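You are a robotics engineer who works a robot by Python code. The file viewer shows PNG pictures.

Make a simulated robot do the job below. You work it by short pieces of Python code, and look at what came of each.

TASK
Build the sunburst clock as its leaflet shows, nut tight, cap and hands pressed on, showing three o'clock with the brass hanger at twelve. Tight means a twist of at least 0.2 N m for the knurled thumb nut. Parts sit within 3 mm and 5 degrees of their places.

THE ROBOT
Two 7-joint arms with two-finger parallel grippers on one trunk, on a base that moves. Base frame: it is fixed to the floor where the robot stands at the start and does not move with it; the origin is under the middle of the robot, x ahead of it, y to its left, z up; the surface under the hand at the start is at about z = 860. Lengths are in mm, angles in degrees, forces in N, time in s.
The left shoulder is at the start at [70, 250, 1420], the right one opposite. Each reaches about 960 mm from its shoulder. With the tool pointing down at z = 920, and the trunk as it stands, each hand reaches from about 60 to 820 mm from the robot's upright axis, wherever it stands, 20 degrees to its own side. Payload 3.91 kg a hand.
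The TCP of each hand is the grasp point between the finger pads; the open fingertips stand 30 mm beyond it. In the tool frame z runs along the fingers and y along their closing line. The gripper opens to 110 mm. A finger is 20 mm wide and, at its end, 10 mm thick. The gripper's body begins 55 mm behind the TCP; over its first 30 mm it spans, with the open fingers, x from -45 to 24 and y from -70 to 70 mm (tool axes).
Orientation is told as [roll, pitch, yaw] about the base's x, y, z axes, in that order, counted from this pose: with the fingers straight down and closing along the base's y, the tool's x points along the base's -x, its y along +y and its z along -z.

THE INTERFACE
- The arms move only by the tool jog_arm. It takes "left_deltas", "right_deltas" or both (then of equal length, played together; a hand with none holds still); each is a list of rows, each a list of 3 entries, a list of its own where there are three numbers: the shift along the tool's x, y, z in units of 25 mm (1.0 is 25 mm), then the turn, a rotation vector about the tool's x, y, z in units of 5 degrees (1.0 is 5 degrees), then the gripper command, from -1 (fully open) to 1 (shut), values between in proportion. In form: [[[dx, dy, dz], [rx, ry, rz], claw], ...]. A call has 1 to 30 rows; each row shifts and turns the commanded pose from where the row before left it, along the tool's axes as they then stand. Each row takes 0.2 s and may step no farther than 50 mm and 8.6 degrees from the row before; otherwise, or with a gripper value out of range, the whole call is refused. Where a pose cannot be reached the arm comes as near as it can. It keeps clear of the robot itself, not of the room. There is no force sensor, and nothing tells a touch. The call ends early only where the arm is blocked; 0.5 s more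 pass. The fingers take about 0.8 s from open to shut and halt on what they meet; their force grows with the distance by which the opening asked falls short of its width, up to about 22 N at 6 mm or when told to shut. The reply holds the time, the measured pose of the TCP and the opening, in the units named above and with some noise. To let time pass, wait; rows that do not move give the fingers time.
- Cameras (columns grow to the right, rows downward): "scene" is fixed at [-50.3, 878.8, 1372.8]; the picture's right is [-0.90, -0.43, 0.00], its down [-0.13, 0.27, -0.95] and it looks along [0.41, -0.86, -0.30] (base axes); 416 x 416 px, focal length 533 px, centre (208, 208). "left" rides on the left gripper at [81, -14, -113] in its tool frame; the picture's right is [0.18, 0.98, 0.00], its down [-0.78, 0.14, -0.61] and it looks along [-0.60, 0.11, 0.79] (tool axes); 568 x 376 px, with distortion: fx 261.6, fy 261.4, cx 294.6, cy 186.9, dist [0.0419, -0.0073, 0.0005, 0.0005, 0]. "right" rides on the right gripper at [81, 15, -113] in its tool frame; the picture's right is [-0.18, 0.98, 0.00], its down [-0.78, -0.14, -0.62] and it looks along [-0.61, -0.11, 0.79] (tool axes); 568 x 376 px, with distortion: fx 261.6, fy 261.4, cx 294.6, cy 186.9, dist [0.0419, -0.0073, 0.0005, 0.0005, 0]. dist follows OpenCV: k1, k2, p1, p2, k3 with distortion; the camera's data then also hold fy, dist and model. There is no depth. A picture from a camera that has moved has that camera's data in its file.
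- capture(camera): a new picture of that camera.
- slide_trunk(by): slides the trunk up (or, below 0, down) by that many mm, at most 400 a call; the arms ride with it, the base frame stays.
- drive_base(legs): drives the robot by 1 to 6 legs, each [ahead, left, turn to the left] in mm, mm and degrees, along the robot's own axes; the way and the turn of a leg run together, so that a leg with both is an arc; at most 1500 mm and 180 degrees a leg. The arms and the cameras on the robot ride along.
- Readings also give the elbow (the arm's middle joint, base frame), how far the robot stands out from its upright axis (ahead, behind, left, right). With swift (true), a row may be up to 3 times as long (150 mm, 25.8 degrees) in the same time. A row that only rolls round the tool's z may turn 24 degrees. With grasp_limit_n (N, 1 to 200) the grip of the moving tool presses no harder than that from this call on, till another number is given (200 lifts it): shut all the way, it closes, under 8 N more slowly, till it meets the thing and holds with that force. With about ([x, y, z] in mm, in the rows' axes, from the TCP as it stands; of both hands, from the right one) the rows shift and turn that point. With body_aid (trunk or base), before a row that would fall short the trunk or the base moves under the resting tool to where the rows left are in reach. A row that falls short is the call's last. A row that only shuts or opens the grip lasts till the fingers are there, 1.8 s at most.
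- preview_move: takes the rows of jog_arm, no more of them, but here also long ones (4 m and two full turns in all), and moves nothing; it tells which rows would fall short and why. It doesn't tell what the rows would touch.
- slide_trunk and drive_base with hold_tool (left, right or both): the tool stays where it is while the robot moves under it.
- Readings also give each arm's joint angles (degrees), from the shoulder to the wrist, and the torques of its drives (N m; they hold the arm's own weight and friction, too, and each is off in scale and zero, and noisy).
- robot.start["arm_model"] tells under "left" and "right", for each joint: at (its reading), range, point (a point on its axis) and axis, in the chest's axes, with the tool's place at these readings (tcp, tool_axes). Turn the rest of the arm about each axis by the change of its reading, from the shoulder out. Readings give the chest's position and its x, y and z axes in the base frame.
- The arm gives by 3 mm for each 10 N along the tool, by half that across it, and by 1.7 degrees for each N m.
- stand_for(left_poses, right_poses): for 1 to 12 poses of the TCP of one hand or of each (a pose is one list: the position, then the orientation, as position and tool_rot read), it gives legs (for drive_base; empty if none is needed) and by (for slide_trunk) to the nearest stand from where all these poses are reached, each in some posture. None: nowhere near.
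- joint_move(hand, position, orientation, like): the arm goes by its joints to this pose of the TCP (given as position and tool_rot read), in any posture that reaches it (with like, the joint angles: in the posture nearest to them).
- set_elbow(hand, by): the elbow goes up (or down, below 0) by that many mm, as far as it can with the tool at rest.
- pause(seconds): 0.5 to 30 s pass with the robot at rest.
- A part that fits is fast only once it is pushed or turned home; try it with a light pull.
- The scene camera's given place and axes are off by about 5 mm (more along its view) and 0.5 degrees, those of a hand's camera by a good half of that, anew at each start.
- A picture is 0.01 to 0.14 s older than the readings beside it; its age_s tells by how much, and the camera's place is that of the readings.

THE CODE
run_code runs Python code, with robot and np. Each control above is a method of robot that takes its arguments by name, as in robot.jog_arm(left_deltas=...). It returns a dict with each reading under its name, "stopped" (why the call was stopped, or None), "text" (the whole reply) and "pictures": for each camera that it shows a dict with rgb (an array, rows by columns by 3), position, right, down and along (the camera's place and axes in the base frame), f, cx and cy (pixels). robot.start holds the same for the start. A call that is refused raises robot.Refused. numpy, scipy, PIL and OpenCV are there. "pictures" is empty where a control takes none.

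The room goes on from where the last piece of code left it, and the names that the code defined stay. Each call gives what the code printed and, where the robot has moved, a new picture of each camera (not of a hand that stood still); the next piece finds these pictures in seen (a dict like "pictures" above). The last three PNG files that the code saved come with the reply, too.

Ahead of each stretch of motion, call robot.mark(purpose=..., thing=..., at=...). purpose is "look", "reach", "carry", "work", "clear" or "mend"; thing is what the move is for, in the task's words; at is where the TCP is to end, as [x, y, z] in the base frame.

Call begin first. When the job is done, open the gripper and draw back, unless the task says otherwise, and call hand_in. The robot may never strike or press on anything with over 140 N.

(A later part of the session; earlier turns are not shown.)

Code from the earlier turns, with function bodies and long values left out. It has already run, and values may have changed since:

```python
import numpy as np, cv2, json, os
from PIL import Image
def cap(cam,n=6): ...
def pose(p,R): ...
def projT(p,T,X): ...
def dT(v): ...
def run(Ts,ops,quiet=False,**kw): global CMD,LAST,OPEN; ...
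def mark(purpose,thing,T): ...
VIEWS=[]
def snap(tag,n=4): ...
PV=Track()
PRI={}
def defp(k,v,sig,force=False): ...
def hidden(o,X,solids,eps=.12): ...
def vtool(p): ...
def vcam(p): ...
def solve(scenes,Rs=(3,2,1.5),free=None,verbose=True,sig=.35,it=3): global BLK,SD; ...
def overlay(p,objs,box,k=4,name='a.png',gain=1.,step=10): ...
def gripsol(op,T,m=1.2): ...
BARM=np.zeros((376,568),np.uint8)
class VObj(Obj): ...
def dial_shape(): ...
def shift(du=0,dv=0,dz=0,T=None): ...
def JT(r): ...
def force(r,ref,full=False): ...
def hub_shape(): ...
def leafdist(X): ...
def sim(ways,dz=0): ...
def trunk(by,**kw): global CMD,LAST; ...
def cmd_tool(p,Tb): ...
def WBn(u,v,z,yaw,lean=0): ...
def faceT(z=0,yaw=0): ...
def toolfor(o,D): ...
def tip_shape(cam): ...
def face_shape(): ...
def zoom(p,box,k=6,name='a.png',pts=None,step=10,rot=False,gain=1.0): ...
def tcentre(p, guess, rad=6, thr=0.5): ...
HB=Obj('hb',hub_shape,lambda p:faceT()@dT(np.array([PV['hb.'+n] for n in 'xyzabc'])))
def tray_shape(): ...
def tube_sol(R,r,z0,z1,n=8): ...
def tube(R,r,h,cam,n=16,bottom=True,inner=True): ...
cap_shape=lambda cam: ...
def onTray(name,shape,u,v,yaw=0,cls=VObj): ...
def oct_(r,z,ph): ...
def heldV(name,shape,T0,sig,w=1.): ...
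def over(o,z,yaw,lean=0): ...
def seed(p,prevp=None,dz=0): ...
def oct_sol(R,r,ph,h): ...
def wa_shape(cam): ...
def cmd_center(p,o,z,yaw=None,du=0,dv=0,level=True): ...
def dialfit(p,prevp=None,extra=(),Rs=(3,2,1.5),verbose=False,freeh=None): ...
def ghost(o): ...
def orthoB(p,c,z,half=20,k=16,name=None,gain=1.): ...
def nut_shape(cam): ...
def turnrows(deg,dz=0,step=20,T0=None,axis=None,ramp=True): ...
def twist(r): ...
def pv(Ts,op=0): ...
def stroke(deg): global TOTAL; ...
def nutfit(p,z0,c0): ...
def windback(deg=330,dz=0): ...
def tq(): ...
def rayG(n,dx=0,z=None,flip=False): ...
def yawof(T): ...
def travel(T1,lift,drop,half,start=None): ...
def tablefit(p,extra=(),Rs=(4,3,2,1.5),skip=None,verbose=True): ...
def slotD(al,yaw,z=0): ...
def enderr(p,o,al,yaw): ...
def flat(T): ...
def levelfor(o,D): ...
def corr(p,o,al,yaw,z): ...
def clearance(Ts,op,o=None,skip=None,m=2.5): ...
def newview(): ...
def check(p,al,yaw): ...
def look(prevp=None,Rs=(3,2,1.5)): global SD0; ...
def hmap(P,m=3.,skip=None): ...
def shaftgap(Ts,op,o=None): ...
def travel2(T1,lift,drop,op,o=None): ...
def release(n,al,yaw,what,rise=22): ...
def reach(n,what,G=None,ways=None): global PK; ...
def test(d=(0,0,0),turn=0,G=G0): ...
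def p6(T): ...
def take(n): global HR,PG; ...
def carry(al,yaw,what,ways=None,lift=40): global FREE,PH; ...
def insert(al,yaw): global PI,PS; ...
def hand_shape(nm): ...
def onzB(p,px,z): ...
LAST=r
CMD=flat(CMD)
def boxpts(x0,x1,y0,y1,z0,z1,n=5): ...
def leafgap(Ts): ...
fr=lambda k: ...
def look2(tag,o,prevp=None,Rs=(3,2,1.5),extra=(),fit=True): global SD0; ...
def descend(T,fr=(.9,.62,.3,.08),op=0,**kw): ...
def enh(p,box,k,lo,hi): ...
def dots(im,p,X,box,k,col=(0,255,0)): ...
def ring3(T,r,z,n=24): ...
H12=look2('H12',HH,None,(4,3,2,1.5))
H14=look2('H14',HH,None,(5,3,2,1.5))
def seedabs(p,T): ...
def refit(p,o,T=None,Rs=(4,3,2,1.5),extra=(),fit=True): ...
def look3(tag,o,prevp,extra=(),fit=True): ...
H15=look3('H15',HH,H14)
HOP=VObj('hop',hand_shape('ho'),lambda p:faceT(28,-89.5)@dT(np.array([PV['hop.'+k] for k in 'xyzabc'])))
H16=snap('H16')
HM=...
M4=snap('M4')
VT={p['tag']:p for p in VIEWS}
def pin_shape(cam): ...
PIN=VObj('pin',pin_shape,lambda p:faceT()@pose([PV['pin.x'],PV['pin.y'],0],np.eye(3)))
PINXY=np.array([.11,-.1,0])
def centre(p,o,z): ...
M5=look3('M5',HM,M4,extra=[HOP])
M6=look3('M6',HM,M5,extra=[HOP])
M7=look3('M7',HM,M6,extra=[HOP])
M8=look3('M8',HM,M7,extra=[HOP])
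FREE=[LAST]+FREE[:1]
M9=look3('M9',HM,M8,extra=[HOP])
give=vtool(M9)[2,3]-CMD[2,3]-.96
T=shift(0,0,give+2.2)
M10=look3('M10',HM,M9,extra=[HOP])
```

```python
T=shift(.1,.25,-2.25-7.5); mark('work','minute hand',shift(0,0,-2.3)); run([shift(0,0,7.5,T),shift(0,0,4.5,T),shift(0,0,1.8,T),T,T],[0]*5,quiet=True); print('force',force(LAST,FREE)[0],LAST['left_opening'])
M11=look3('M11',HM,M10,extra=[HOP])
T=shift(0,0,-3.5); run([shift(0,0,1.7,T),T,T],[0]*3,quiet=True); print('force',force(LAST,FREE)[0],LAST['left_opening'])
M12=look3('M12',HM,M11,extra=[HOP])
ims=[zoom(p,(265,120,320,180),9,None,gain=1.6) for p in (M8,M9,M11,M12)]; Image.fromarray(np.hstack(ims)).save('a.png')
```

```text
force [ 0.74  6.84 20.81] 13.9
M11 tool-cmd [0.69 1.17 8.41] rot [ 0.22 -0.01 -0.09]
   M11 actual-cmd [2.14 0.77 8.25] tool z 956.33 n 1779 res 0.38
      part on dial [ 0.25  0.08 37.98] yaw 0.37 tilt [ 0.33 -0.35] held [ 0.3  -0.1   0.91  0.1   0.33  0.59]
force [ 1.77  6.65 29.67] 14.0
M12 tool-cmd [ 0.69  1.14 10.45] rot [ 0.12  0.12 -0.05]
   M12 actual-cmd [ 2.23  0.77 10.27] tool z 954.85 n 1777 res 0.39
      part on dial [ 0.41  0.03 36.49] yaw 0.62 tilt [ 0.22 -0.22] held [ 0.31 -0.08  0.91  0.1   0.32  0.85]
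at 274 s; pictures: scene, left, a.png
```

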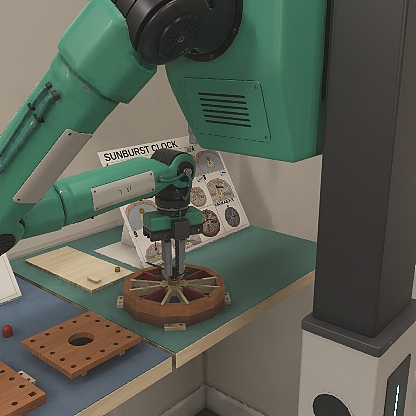

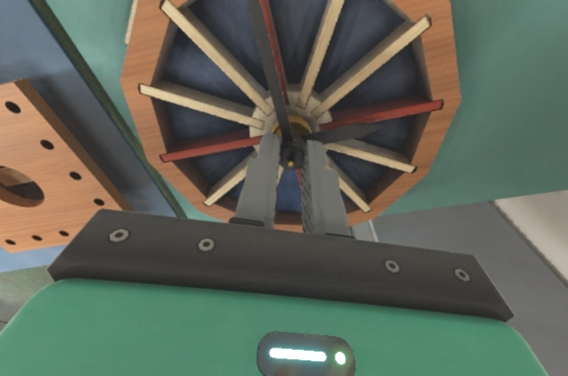

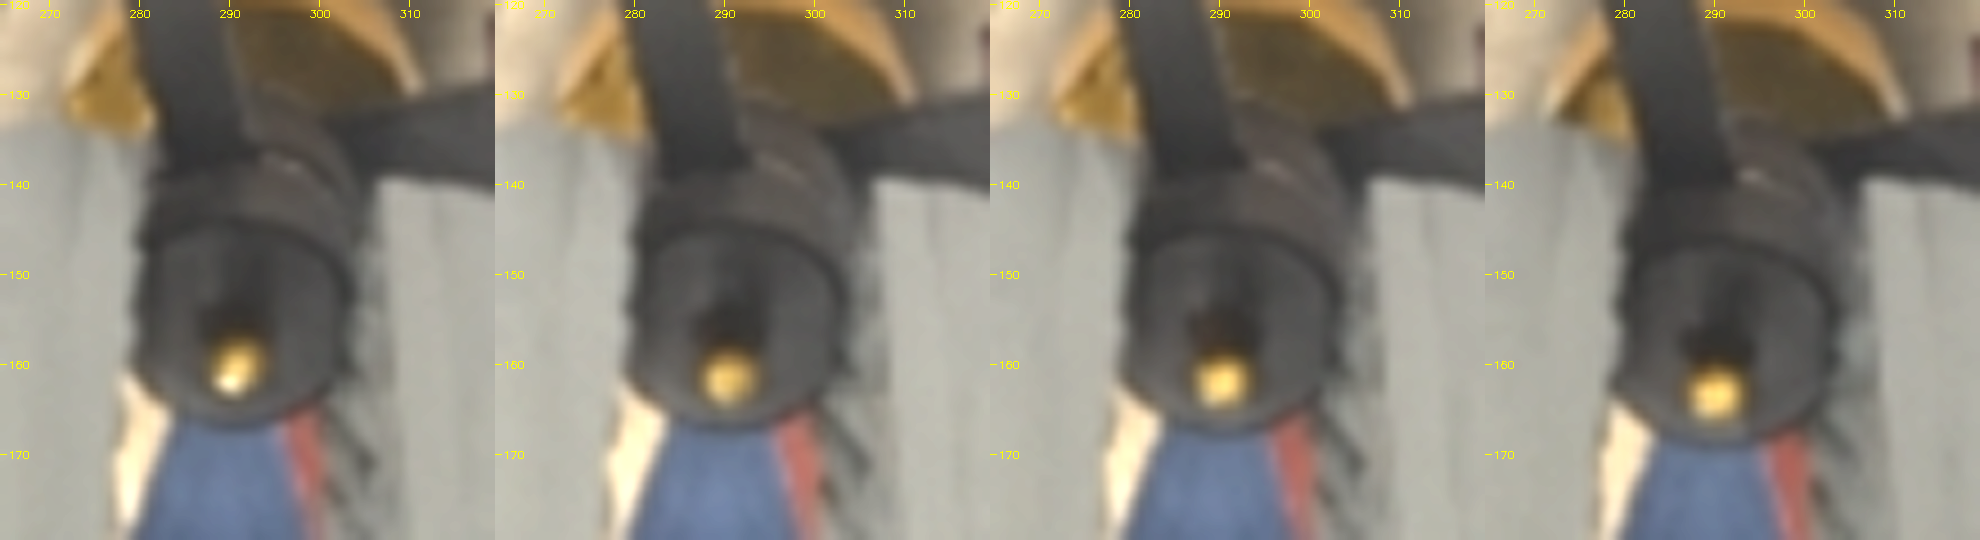

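```python
T=shift(0,0,9.3+1.5); run([shift(0,0,-6,T),shift(0,0,-2.2,T),shift(0,0,-.8,T),T],[0]*4,quiet=True); print('force',force(LAST,FREE)[0],LAST['left_opening'])
M13=look3('M13',HM,M12,extra=[HOP],fit=False)
ims=[zoom(p,(265,120,320,180),9,None,gain=1.6) for p in (M9,M10,M12,M13)]; Image.fromarray(np.hstack(ims)).save('a.png')
```

```text
force [ 1.3   2.16 -0.36] 13.9
M13 tool-cmd [ 1.36 -0.4   1.  ] rot [ 0.18 -0.08 -0.08]
   M13 actual-cmd [2.05 0.32 1.02] tool z 956.40 n 1770 res 0.37
      part on dial [ 0.09 -0.34 38.05] yaw 0.63 tilt [ 0.45 -0.36] held [ 0.31 -0.08  0.91  0.1   0.32  0.85]
at 275 s; pictures: scene, a.png
```

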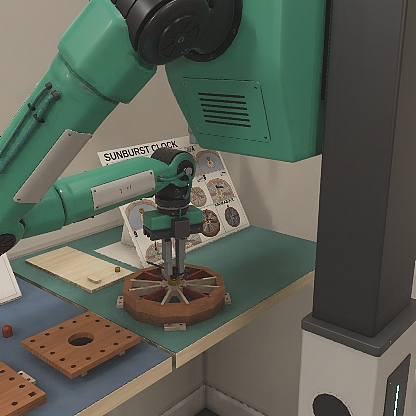

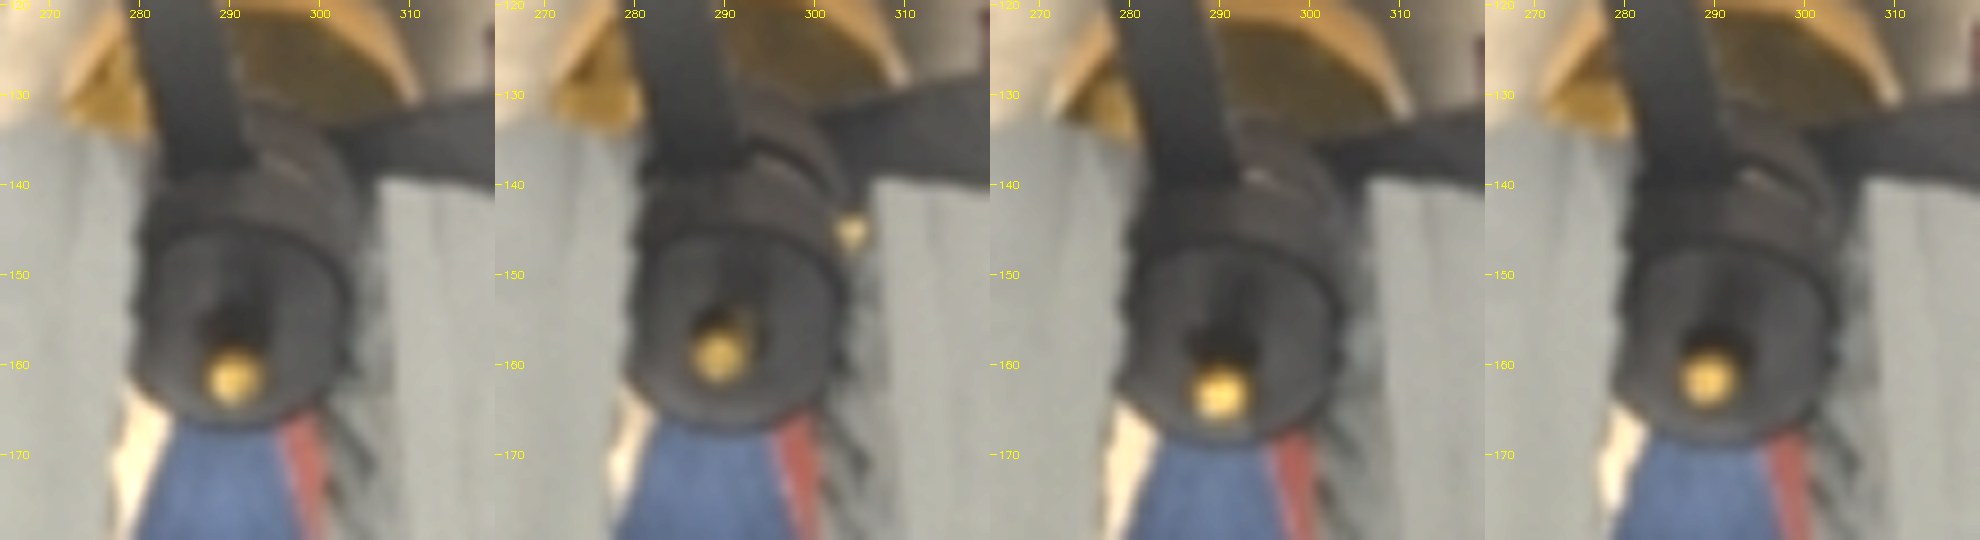

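```python
sv=dict(PV)
for p in (M4,M5,M6,M7,M8,M9,M10,M11,M12,M13):
    PV.update(sv); solve([(p,[HOP,ghost(HM)])],(1.5,1.2),free=lambda k:k in('hop.z',),verbose=False); z1=PV['hop.z']
    solve([(p,[HOP,ghost(HM)])],(1.5,1.2),free=lambda k:k in('hop.z','hop.c'),verbose=False)
    print(p['tag'],'hour z %.2f'%(28+z1),'with yaw free %.2f %.2f'%(28+PV['hop.z'],PV['hop.c']),len(BLK[0][2]['idx']))
PV.update(sv)
out=[]
for p in VIEWS:
    if p['tag']+'.x' not in PV: continue
    T=vcam(p); X=faceT(30)[:3,3]; q=projT(p,T,X[None])[0]; d=X-T[:3,3]
    if d@T[:3,2]>20 and 0<q[0]<568 and 0<q[1]<376 and not BARM[int(q[1]),int(q[0])] and not hidden(T[:3,3],X[None],gripsol(p['open'],vtool(p)))[0]: out.append((p['tag'],int(np.linalg.norm(d)),int(np.degrees(np.arccos(-d[2]/np.linalg.norm(d))))))
print(out)
```

```text
M4 hour z 29.08 with yaw free 28.69 -0.24 84
M5 hour z 28.91 with yaw free 28.50 -0.34 88
M6 hour z 28.95 with yaw free 28.77 -0.05 90
M7 hour z 29.10 with yaw free 28.30 -0.54 80
M8 hour z 29.20 with yaw free 29.28 0.17 74
M9 hour z 29.10 with yaw free 28.70 -0.31 79
M10 hour z 29.15 with yaw free 29.34 0.23 78
M11 hour z 29.12 with yaw free 28.88 -0.17 79
M12 hour z 29.12 with yaw free 29.35 0.27 72
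M13 hour z 29.14 with yaw free 29.07 0.03 76
[('A6', 193, 25), ('A7', 163, 30), ('A8', 159, 31), ('A8b', 161, 31), ('A9', 160, 31), ('A10', 157, 32), ('A11', 158, 32), ('B5', 166, 5), ('B6', 154, 6), ('B7', 148, 6), ('B8', 137, 6), ('B9', 137, 6), ('C4', 181, 26), ('C8', 187, 25), ('C9', 159, 30), ('C10', 158, 30), ('C11', 153, 31), ('C12', 148, 32), ('D3', 187, 25), ('D4', 160, 29), ('D5', 156, 30), ('D6', 156, 30), ('D7', 155, 30), ('D8', 154, 30), ('D9', 153, 31), ('D10', 151, 31), ('D11', 151, 31), ('D12', 151, 31), ('D13', 150, 31), ('D14', 149, 31), ('E0', 231, 19), ('F13', 133, 11), ('F14', 127, 11), ('F15', 114, 13), ('F23', 131, 10), ('F24', 126, 11), ('F25', 114, 12), ('F29', 131, 11), ('F30', 126, 11), ('F31', 114, 12), ('F34', 132, 10), ('F35', 126, 11), ('F36', 114, 13), ('F39', 133, 11), ('F40', 127, 12), ('F41', 115, 13), ('F44', 134, 11), ('F45', 128, 11), ('F46', 115, 12), ('F71', 222, 37), ('F72', 195, 25), ('H4', 187, 25), ('H5', 170, 27), ('H6', 170, 28), ('H7', 168, 28), ('H8', 168, 28), ('H9', 168, 28), ('H10', 167, 28), ('H11', 164, 29), ('H12', 160, 29), ('H13', 159, 29), ('H14', 159, 30), ('H15', 159, 29), ('H16', 189, 25), ('M4', 186, 25), ('M5', 183, 26), ('M6', 181, 26), ('M7', 179, 26), ('M8', 170, 28), ('M9', 168, 28), ('M10', 170, 27), ('M11', 168, 28), ('M12', 167, 28), ('M13', 168, 28)]
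at 275 s; pictures: none, as the robot has not moved
```

```python
ims=[]
for t in ['A7','A10','A11','C12','D14','E0','F72']:
    p=VT[t]; q=projT(p,vcam(p),faceT(32)[:3,3][None])[0].round().astype(int); box=(q[0]-17,q[1]-28,q[0]+17,q[1]+30)
    im=zoom(p,box,8,None,gain=1.15); b=np.array(box)
    c=faceT(); 
    for r_,z_,col in ((5,27,(0,255,0)),(3,38.1,(0,255,255))): dots(im,p,ring3(c,r_,z_,16),b,8,col)
    ims.append(im)
Image.fromarray(np.hstack(ims)).save('a.png')
ims=[]
for t in ['F15','F25','F31','F41','F46']:
    p=VT[t]; q=projT(p,vcam(p),faceT(32)[:3,3][None])[0].round().astype(int); box=(q[0]-19,q[1]-25,q[0]+19,q[1]+28)
    im=zoom(p,box,10,None,gain=1.4); b=np.array(box); dots(im,p,ring3(faceT(),5,27,16),b,10); dots(im,p,ring3(faceT(),3,27,10),b,10,(0,255,255)); ims.append(im)
Image.fromarray(np.hstack(ims)).save('b.png')
zoom(VT['F72'],(0,95,190,215),8,'c.png')
```

```text
at 275 s; pictures: a.png, b.png, c.png
```

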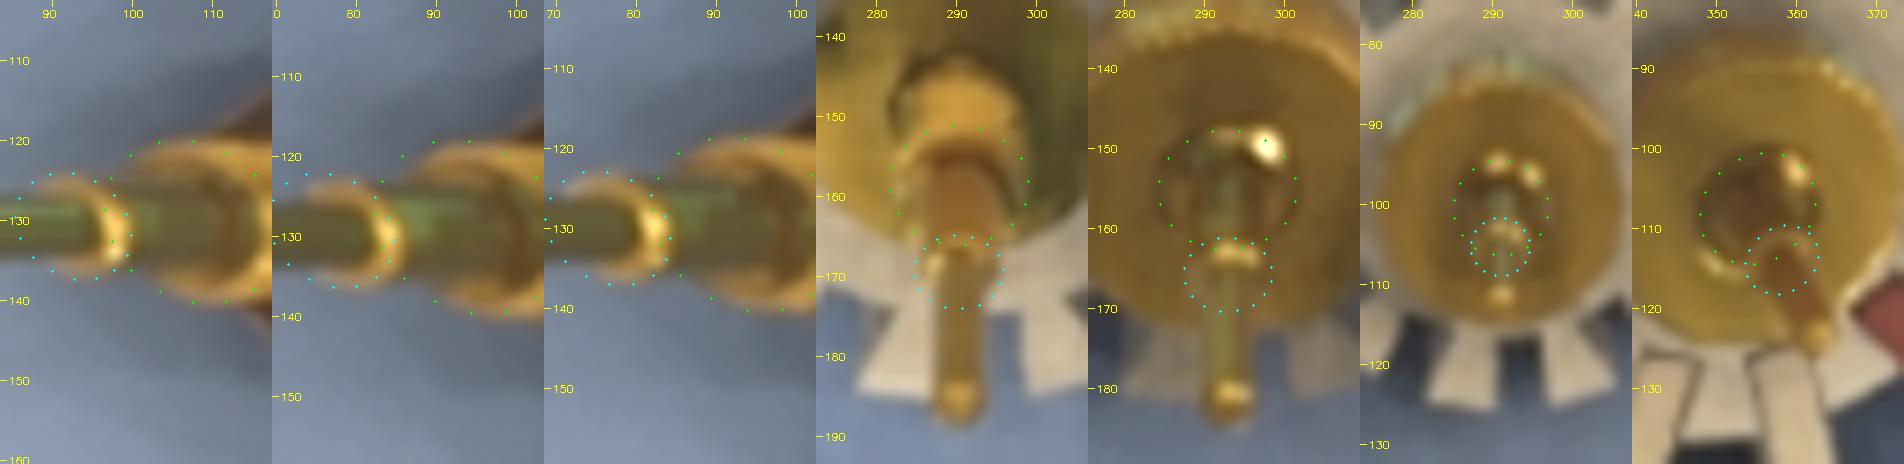

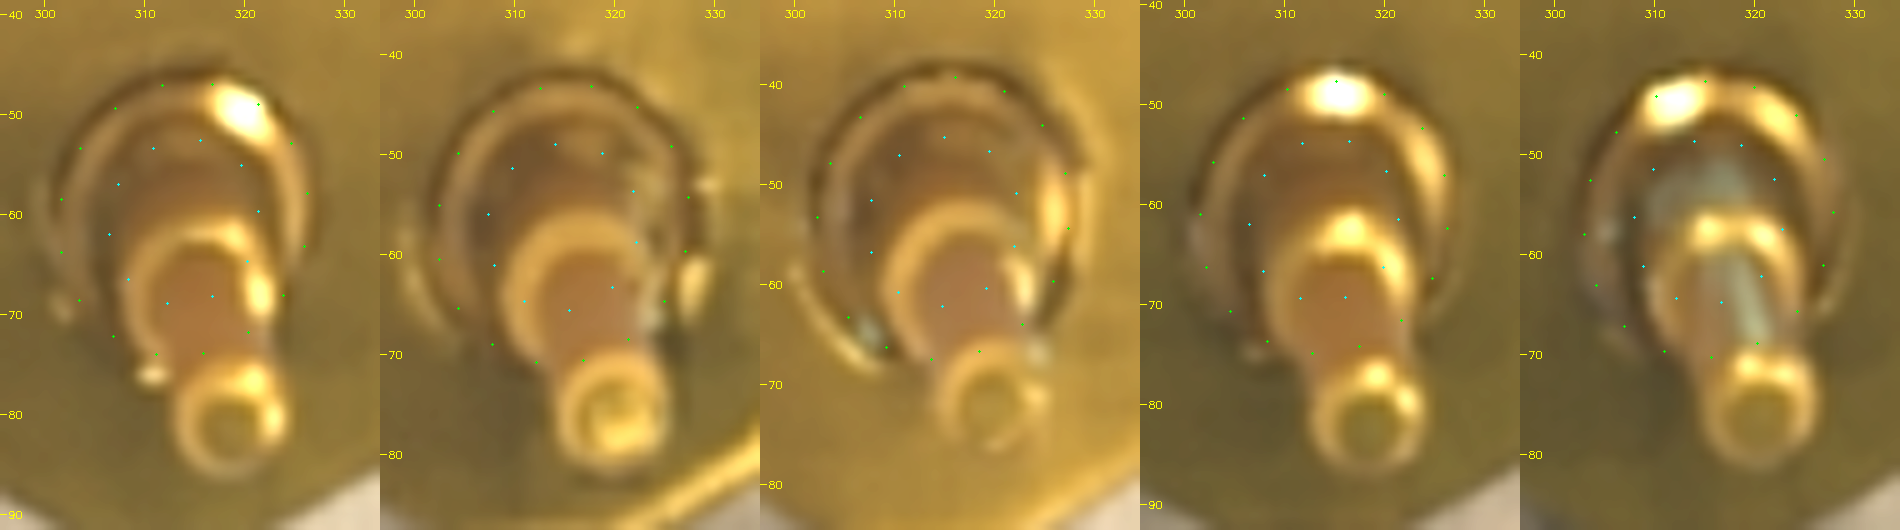

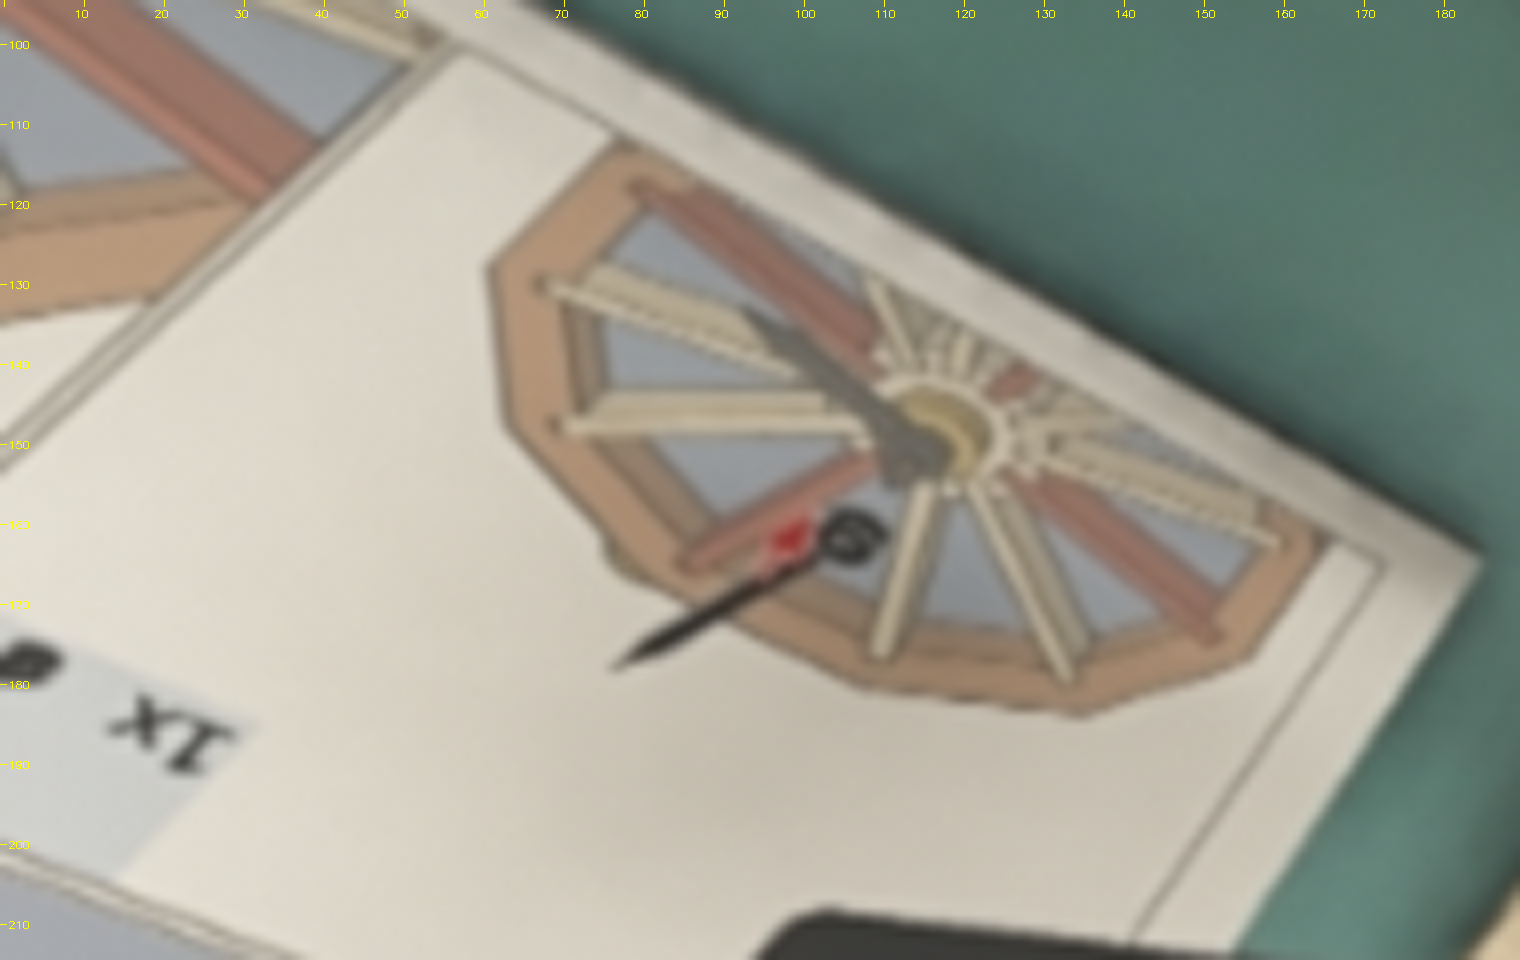

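```python
box=np.array([280,124,310,152]); ims=[]
for p in (M10,M8,M9,M12): ims.append(enh(p,box,16,15,75))
Image.fromarray(np.hstack(ims)).save('a.png')
ims=[]
for p,z_ in ((H12,37),(H14,37),(H15,37),(H16,37)):
    q=projT(p,vcam(p),faceT(z_)[:3,3][None])[0].round().astype(int); box=np.array([q[0]-14,q[1]-20,q[0]+14,q[1]+20])
    im=enh(p,box,17,15,130); c=faceT()@pose(PINXY,np.eye(3)); dots(im,p,ring3(c,2.9,38.1,16),box,17); dots(im,p,ring3(c,8,38.1,32),box,17,(0,255,255)); dots(im,p,ring3(c,1.85,53.1,12),box,17,(255,0,0)); ims.append(im)
Image.fromarray(np.hstack(ims)).save('b.png')
S7=cap('scene',16); zoom(S7,(150,250,205,300),18,'c.png',gain=1.5)
```

```text
at 275 s; pictures: a.png, b.png, c.png
```

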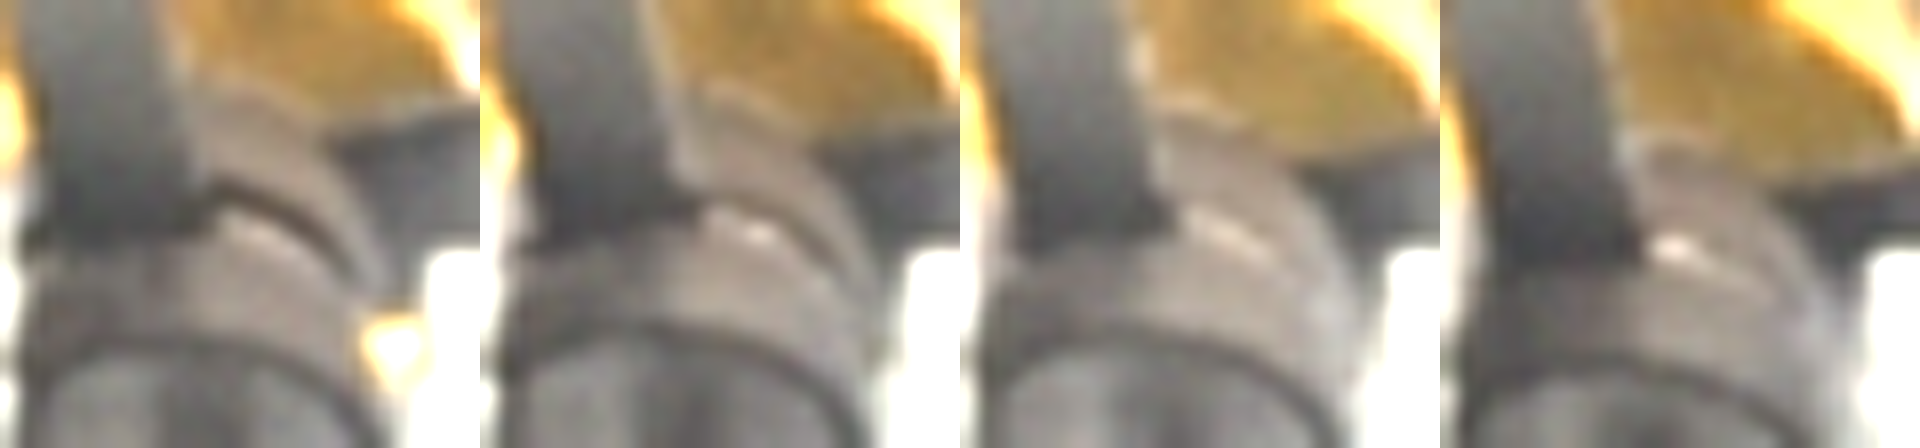

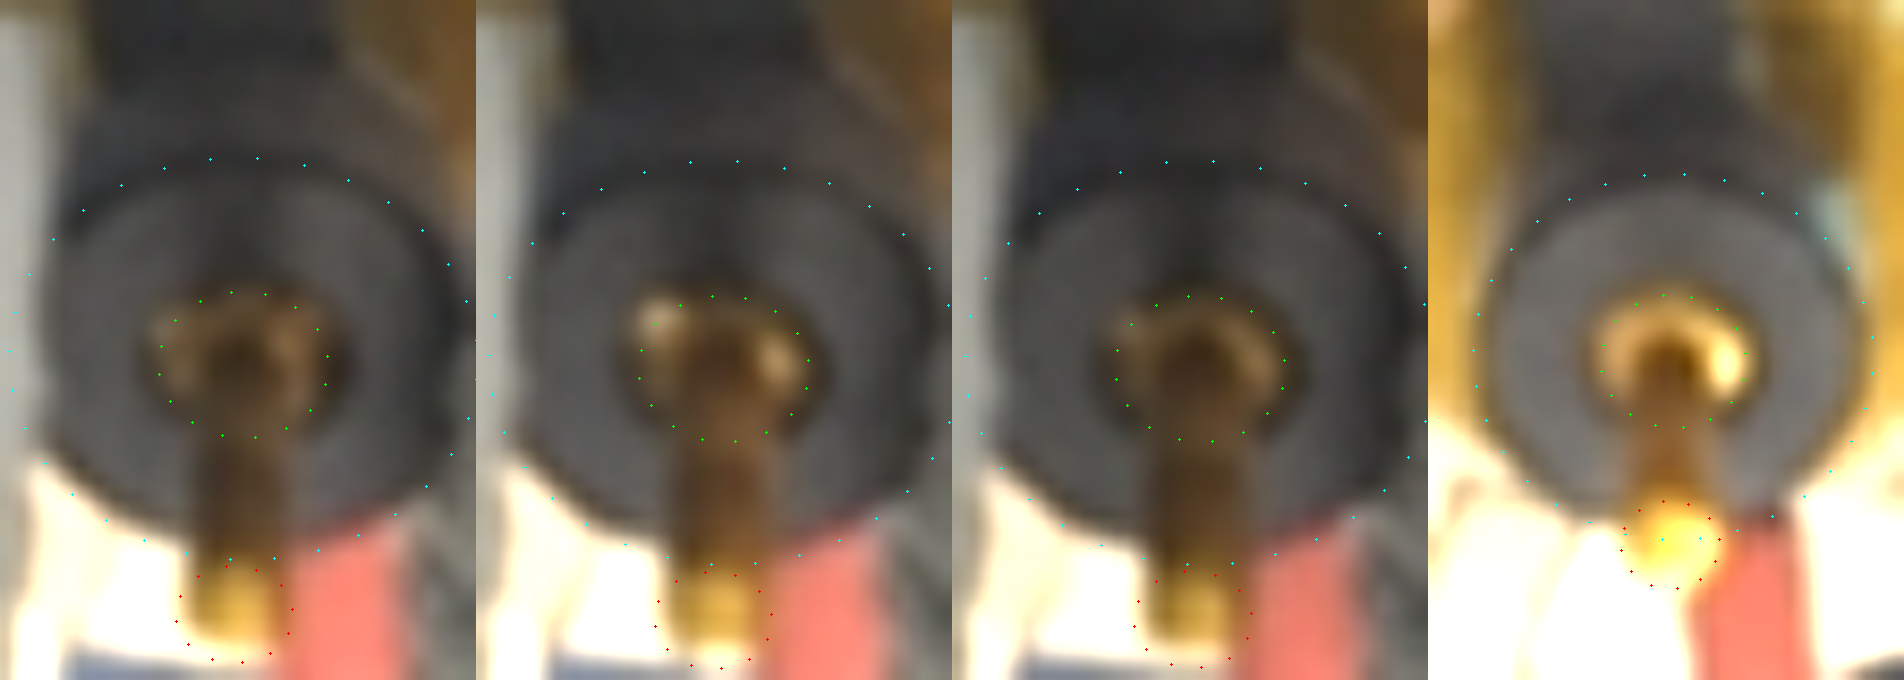

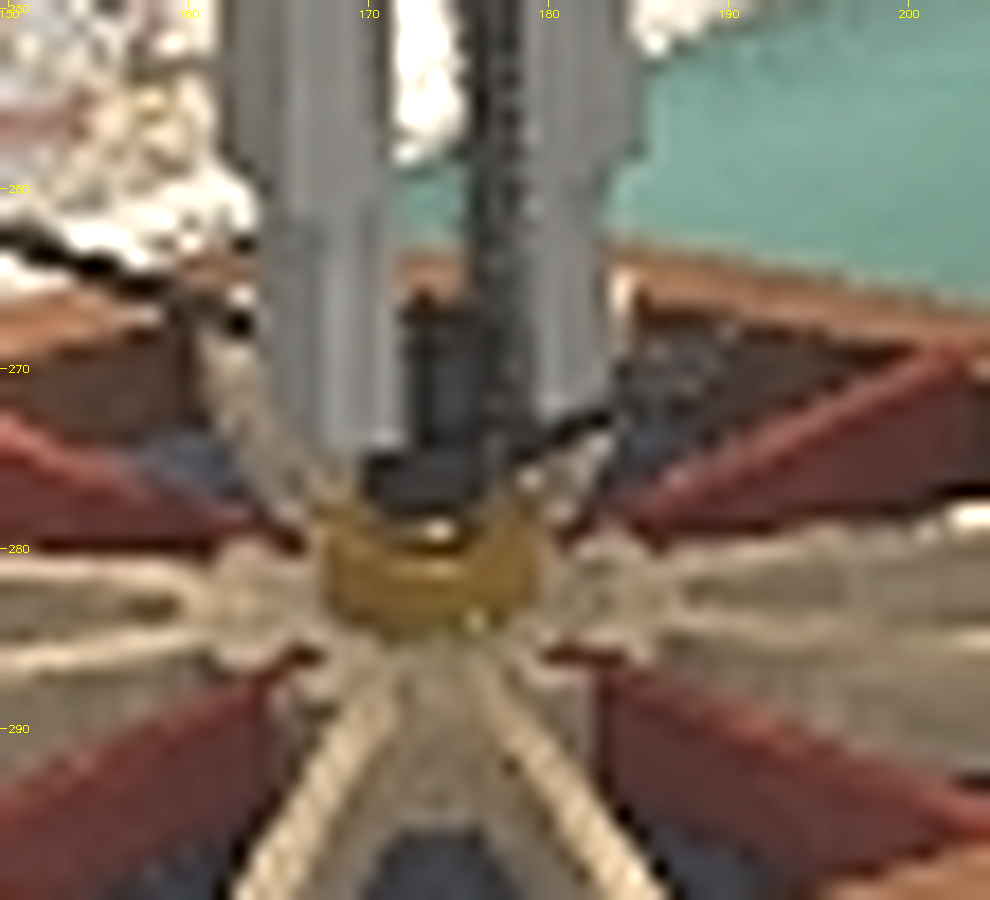

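```python
PRI['hmi.z']=(PV['hmi.z']+1.75,.2); PV['hmi.z']+=1.75
solve([(M13,[HM])],(2,1.5,1.2),free=lambda k:k.startswith('hmi.'),verbose=False); print(HM.rel()[:3,3]); PRI['hmi.z']=(PV['hmi.z'],.05)
T=shift(0,.25,-1.9); mark('work','minute hand',shift(0,0,-1.6)); run([shift(0,0,.8,T),T],[0]*2,quiet=True); print('force',force(LAST,FREE)[0])
M14=look3('M14',HM,M13,extra=[HOP],fit=False)
T=shift(0,0,-5); run([shift(0,0,2.5,T),T,T],[0]*3,quiet=True); print('force',force(LAST,FREE)[0])
M15=look3('M15',HM,M14,extra=[HOP],fit=False); give=vtool(M15)[2,3]-CMD[2,3]-1.0
T=shift(0,0,give+.85); run([shift(0,0,-3.5,T),shift(0,0,-1.5,T),shift(0,0,-.6,T),T],[0]*4,quiet=True); print('force',force(LAST,FREE)[0])
M16=look3('M16',HM,M15,extra=[HOP],fit=False)
box=np.array([280,124,310,152]); Image.fromarray(np.hstack([enh(p,box,16,15,75) for p in (M13,M14,M15,M16)])).save('a.png')
```

```text
[ 0.42 -0.03 31.25]
force [ 1.13 -0.09  1.9 ]
M14 tool-cmd [1.19 0.5  2.17] rot [ 0.12 -0.09 -0.04]
   M14 actual-cmd [1.91 0.4  2.18] tool z 955.65 n 1762 res 0.36
      part on dial [-0.06 -0.09 39.1 ] yaw 0.38 tilt [ 0.49 -0.25] held [ 0.3  -0.09  2.71  0.09  0.35  0.6 ]
force [ 0.82  2.17 19.32]
M15 tool-cmd [1.06 1.31 6.41] rot [ 0.06  0.01 -0.06]
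   M15 actual-cmd [2.23 0.58 6.29] tool z 954.77 n 1786 res 0.37
      part on dial [ 0.32  0.04 38.22] yaw 0.36 tilt [ 0.37 -0.16] held [ 0.3  -0.09  2.71  0.09  0.35  0.6 ]
force [ 1.37 -3.14 -3.95]
M16 tool-cmd [0.84 1.69 0.51] rot [ 0.06 -0.11 -0.08]
   M16 actual-cmd [2.03 0.87 0.24] tool z 954.86 n 1789 res 0.37
      part on dial [ 0.04  0.37 38.31] yaw 0.38 tilt [ 0.52 -0.23] held [ 0.3  -0.09  2.71  0.09  0.35  0.6 ]
at 277 s; pictures: scene, a.png
```

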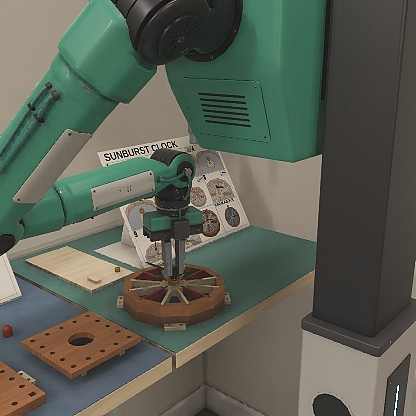

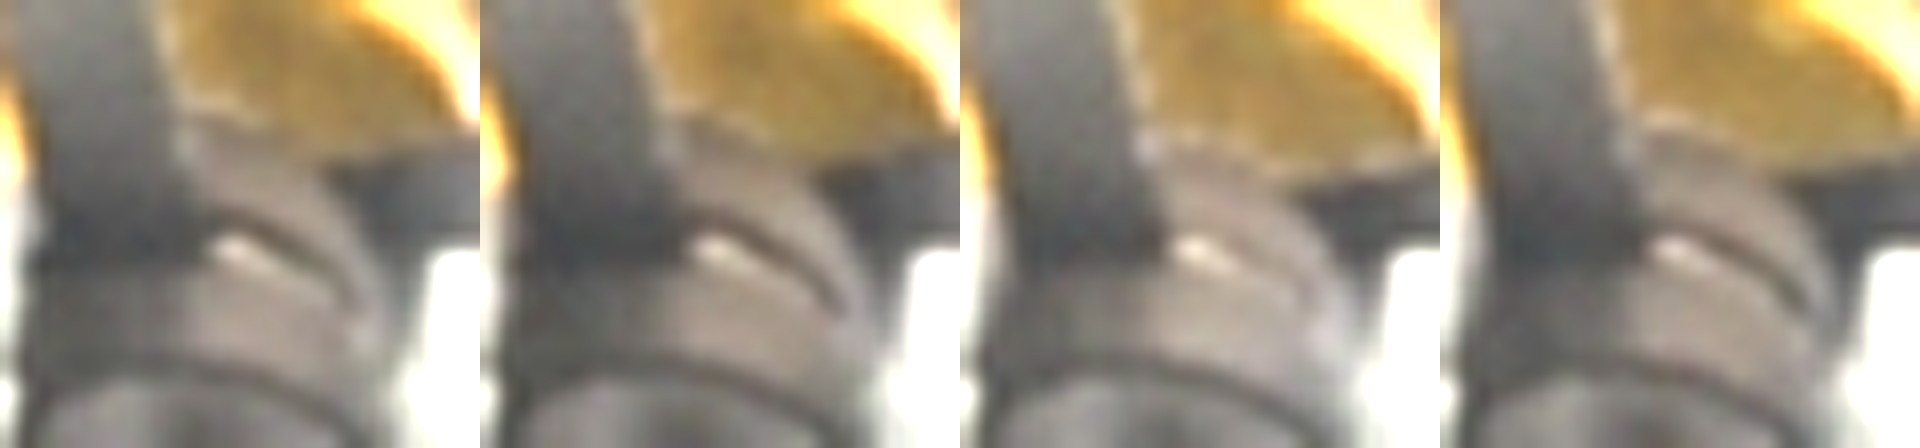

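```python
T=shift(.05,-.45,0); run([T],[0],quiet=True); print('force',force(LAST,FREE)[0])
M17=look3('M17',HM,M16,extra=[HOP],fit=False)
box=np.array([280,124,310,152]); Image.fromarray(np.hstack([enh(p,box,16,15,75) for p in (M14,M15,M16,M17)])).save('a.png')
```

```text
force [ 1.24  0.22 -0.23]
M17 tool-cmd [1.18 1.22 1.93] rot [ 0.16 -0.1  -0.08]
   M17 actual-cmd [1.88 0.86 1.16] tool z 955.78 n 1773 res 0.39
      part on dial [-0.05 -0.03 39.23] yaw 0.39 tilt [ 0.49 -0.33] held [ 0.3  -0.09  2.71  0.09  0.35  0.6 ]
at 278 s; pictures: scene, a.png
```

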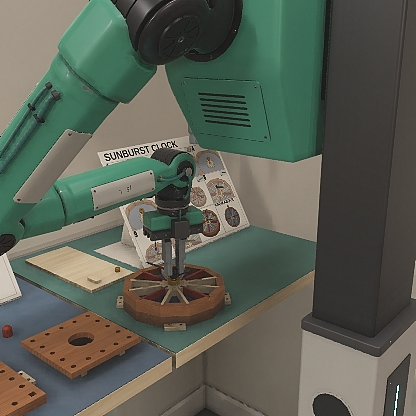

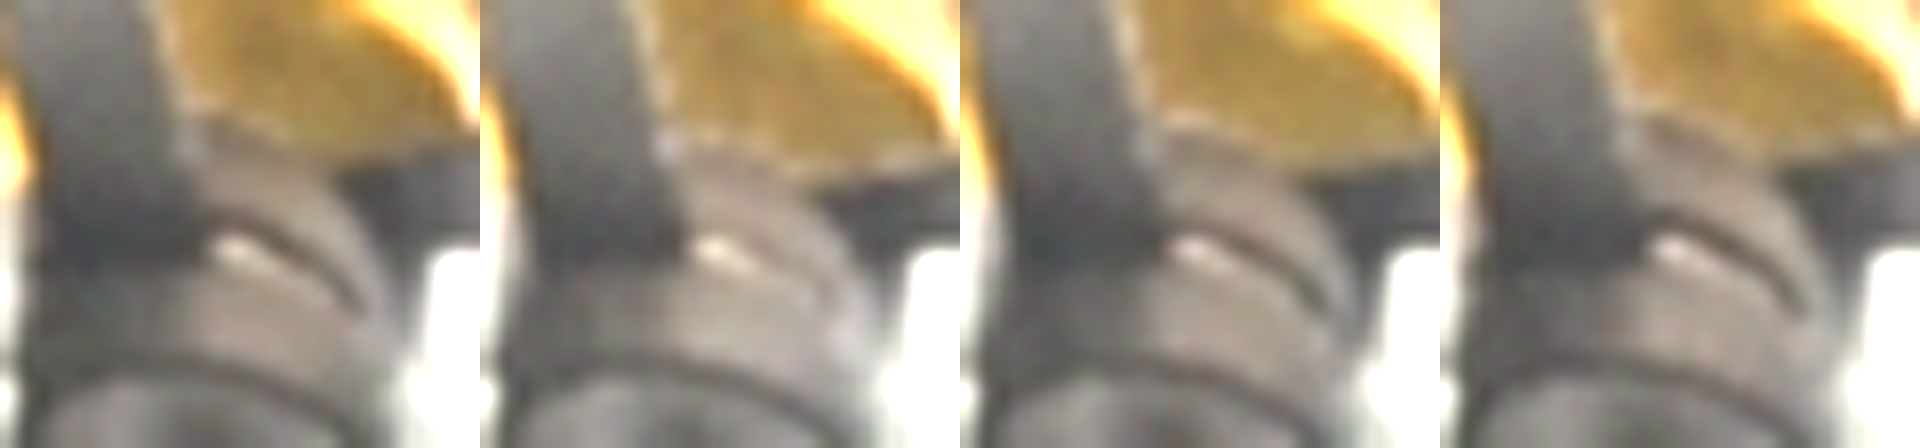

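```python
Em=np.linalg.inv(faceT())@HM.place(M17)
for k,sg in zip('xyzabc',(.4,.4,1,.5,.5,2)): defp('mip.'+k,0,sg,True)
MIP=VObj('mip',hand_shape('mi'),lambda p:faceT(38.2,.4)@pose(PINXY,np.eye(3))@dT(np.array([PV['mip.'+k] for k in 'xyzabc'])))
T=shift(.4,-.2,12); mark('mend','minute hand',shift(0,0,8))
run([CMD.copy(),shift(.2,-.1,6),T,T],[20,20,20,7.5],quiet=True); FREE=[LAST]; print(LAST['time'],LAST['left_opening'])
def look4(tag,prevp,o=None,free='z',extra=()):
    p=snap(tag); T=vtool(prevp).copy(); T[:3,3]+=p['tool'][:3,3]-prevp['tool'][:3,3]; refit(p,None,T,extra=list(extra))
    X=np.linalg.inv(faceT())@vtool(p)@[0,0,31.2,1]; print('      fingertips on dial',X[:3]-PINXY)
    if o:
        solve([(p,[o])],(2,1.5,1.2),free=lambda k:k in [o.name+'.'+c for c in free],verbose=False); E=np.linalg.inv(faceT())@o.place(p)
        print('      part',E[:3,3],'yaw %.2f'%np.degrees(np.arctan2(E[1,0],E[0,0])),'n',len(BLK[0][2]['idx']))
    return p
M18=look4('M18',M17,MIP,'zc',[HOP,ghost(MIP)])
overlay(M18,[MIP,HOP,HB,PIN],(240,60,360,185),8,'a.png',gain=1.5)
```

```text
279.4 8.1
M18 tool-cmd [0.31 0.77 1.28] rot [ 0.19 -0.31 -0.11]
   M18 actual-cmd [1.43 0.44 1.16] tool z 967.78 n 1750 res 0.37
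      fingertips on dial [-0.69 -0.37 51.28]
      part [ 0.11 -0.1  38.46] yaw 0.45 n 188
at 279 s; pictures: scene, left, a.png
```

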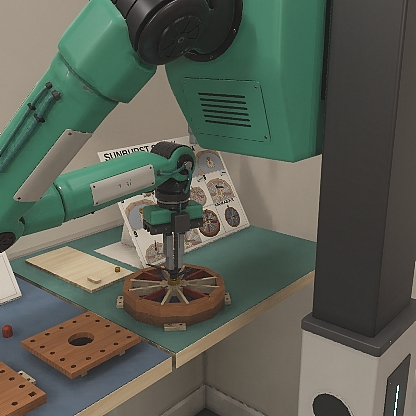

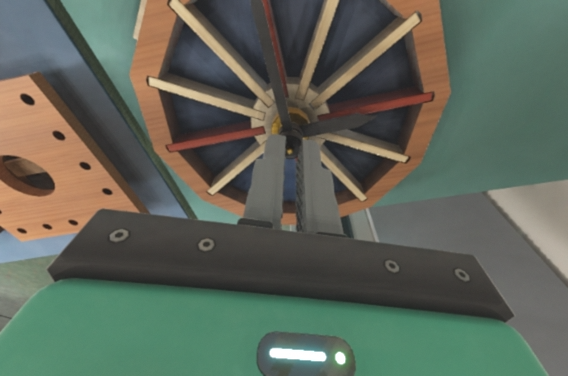

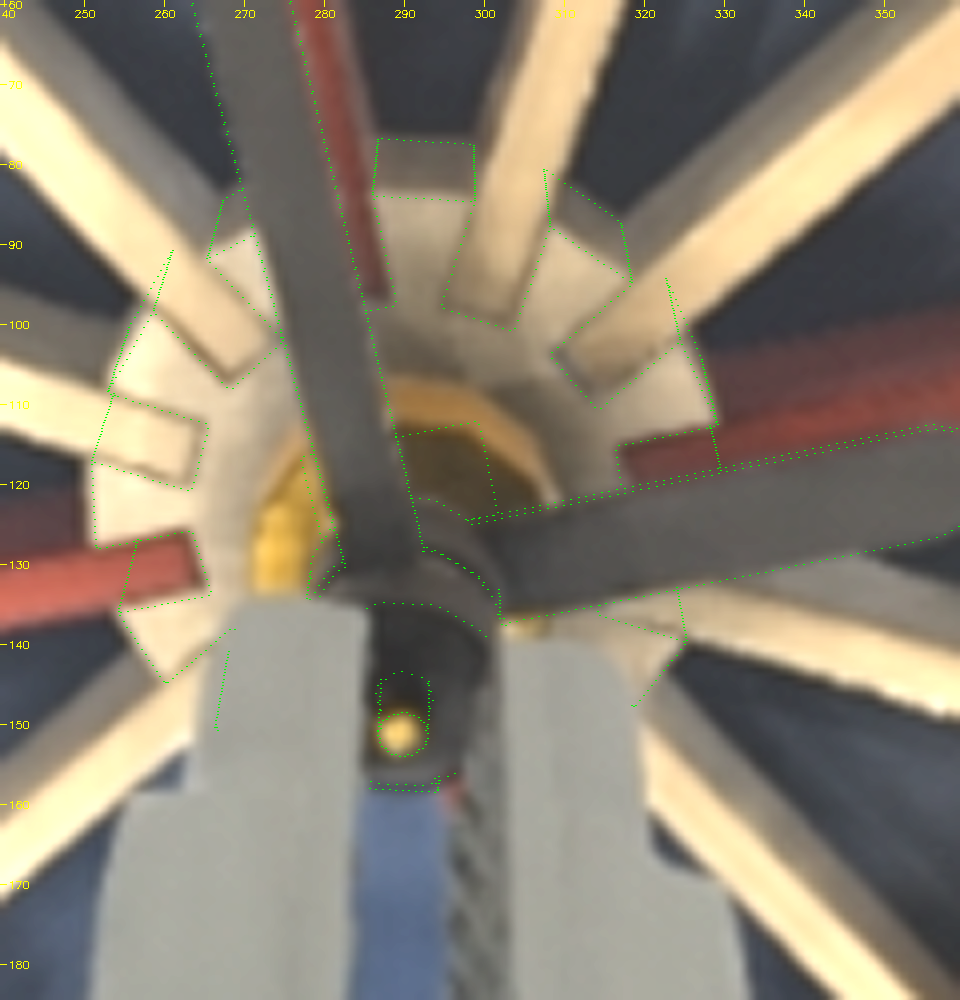

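```python
mark('work','minute hand',shift(0,0,-4))
T=shift(.55,.3,-5.2); run([shift(0,0,2.6,T),shift(0,0,.8,T),T],[7.5]*3,quiet=True); print('force',force(LAST,FREE)[0],LAST['left_opening'])
M19=look4('M19',M18,MIP,'zc',[HOP,ghost(MIP)])
T=shift(0,0,-6); run([shift(0,0,3,T),T],[7.5]*2,quiet=True); print('force',force(LAST,FREE)[0],LAST['left_opening'])
M20=look4('M20',M19,MIP,'zc',[HOP,ghost(MIP)]); assert LAST['left_opening']<9.5
T=shift(0,0,-8); run([shift(0,0,5,T),shift(0,0,2,T),T],[7.5]*3,quiet=True); print('force',force(LAST,FREE)[0],LAST['left_opening'])
M21=look4('M21',M20,MIP,'zc',[HOP,ghost(MIP)])
box=np.array([278,120,312,165]); Image.fromarray(np.hstack([enh(p,box,14,15,110) for p in (M18,M19,M20,M21)])).save('a.png')
```

```text
force [-2.38 -0.97  6.61] 8.1
M19 tool-cmd [ 0.8  -0.06  2.7 ] rot [ 0.12 -0.32  0.05]
   M19 actual-cmd [1.1  0.29 2.89] tool z 964.31 n 1772 res 0.36
      fingertips on dial [-0.46 -0.26 47.81]
      part [ 0.11 -0.1  37.68] yaw 0.55 n 195
force [-2.7   3.49 26.8 ] 8.1
M20 tool-cmd [ 0.82 -0.03  8.55] rot [ 0.05 -0.23  0.06]
   M20 actual-cmd [1.07 0.35 8.81] tool z 964.23 n 1776 res 0.36
      fingertips on dial [-0.48 -0.25 47.73]
      part [ 0.11 -0.1  38.01] yaw 0.53 n 203
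force [-4.12  8.39 53.7 ] 8.1
M21 tool-cmd [ 0.32  0.36 16.07] rot [ 0.08 -0.05  0.05]
   M21 actual-cmd [ 0.98  0.39 16.62] tool z 964.05 n 1781 res 0.38
      fingertips on dial [-0.49 -0.24 47.54]
      part [ 0.11 -0.1  38.02] yaw 0.49 n 201
at 282 s; pictures: scene, left, a.png
```

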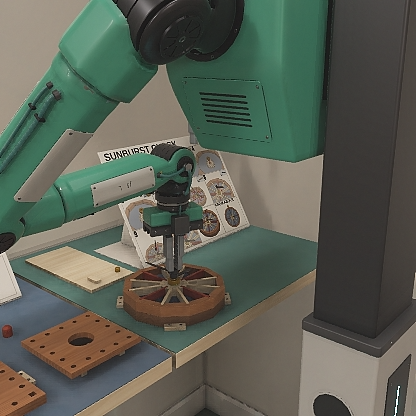

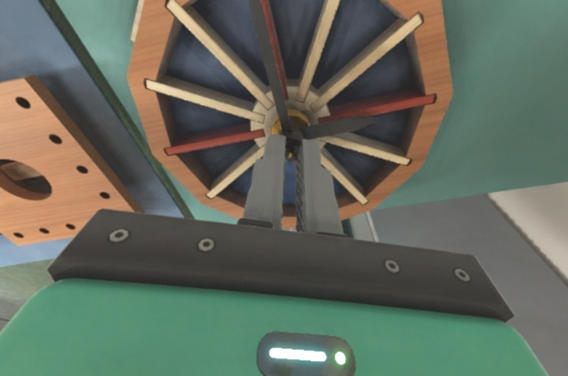

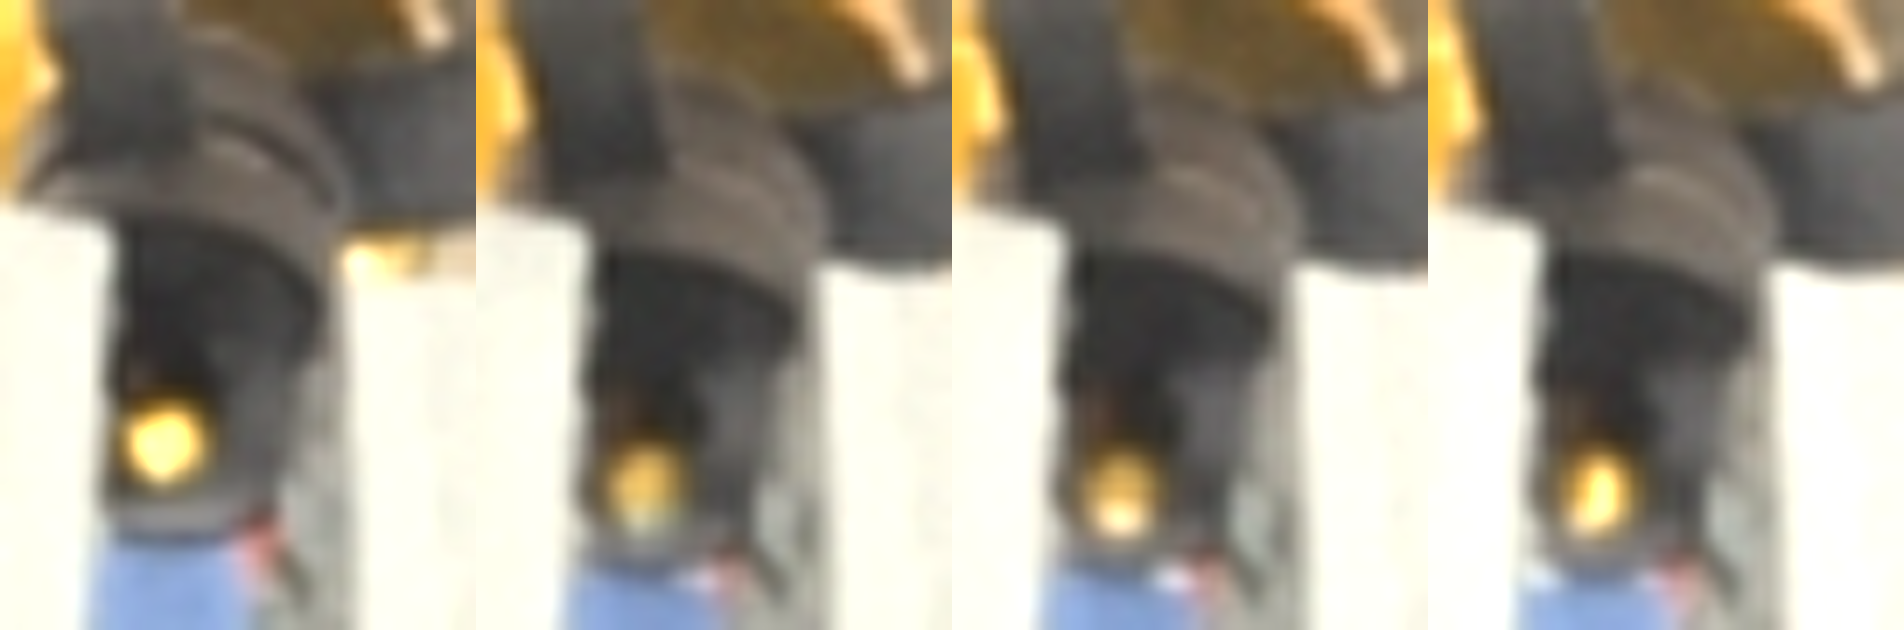

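```python
T=shift(0,0,15.5+2); run([shift(0,0,-10,T),shift(0,0,-3.5,T),T,T],[7.5,7.5,7.5,20],quiet=True); print(LAST['left_opening'])
M22=look4('M22',M21,MIP,'zc',[HOP,ghost(MIP)])
box=np.array([278,120,312,165]); Image.fromarray(np.hstack([enh(p,box,14,15,110) for p in (M18,M19,M21,M22)])).save('a.png')
overlay(M22,[MIP,HOP,HB,PIN],(240,60,360,185),8,'b.png',gain=1.5)
```

```text
20.3
M22 tool-cmd [2.33 1.33 1.27] rot [-0.11 -0.08  0.02]
   M22 actual-cmd [2.49 1.07 1.09] tool z 966.02 n 1697 res 0.35
      fingertips on dial [ 0.97  0.36 49.51]
      part [ 0.11 -0.1  38.12] yaw 0.57 n 216
at 283 s; pictures: scene, left, a.png, b.png
```

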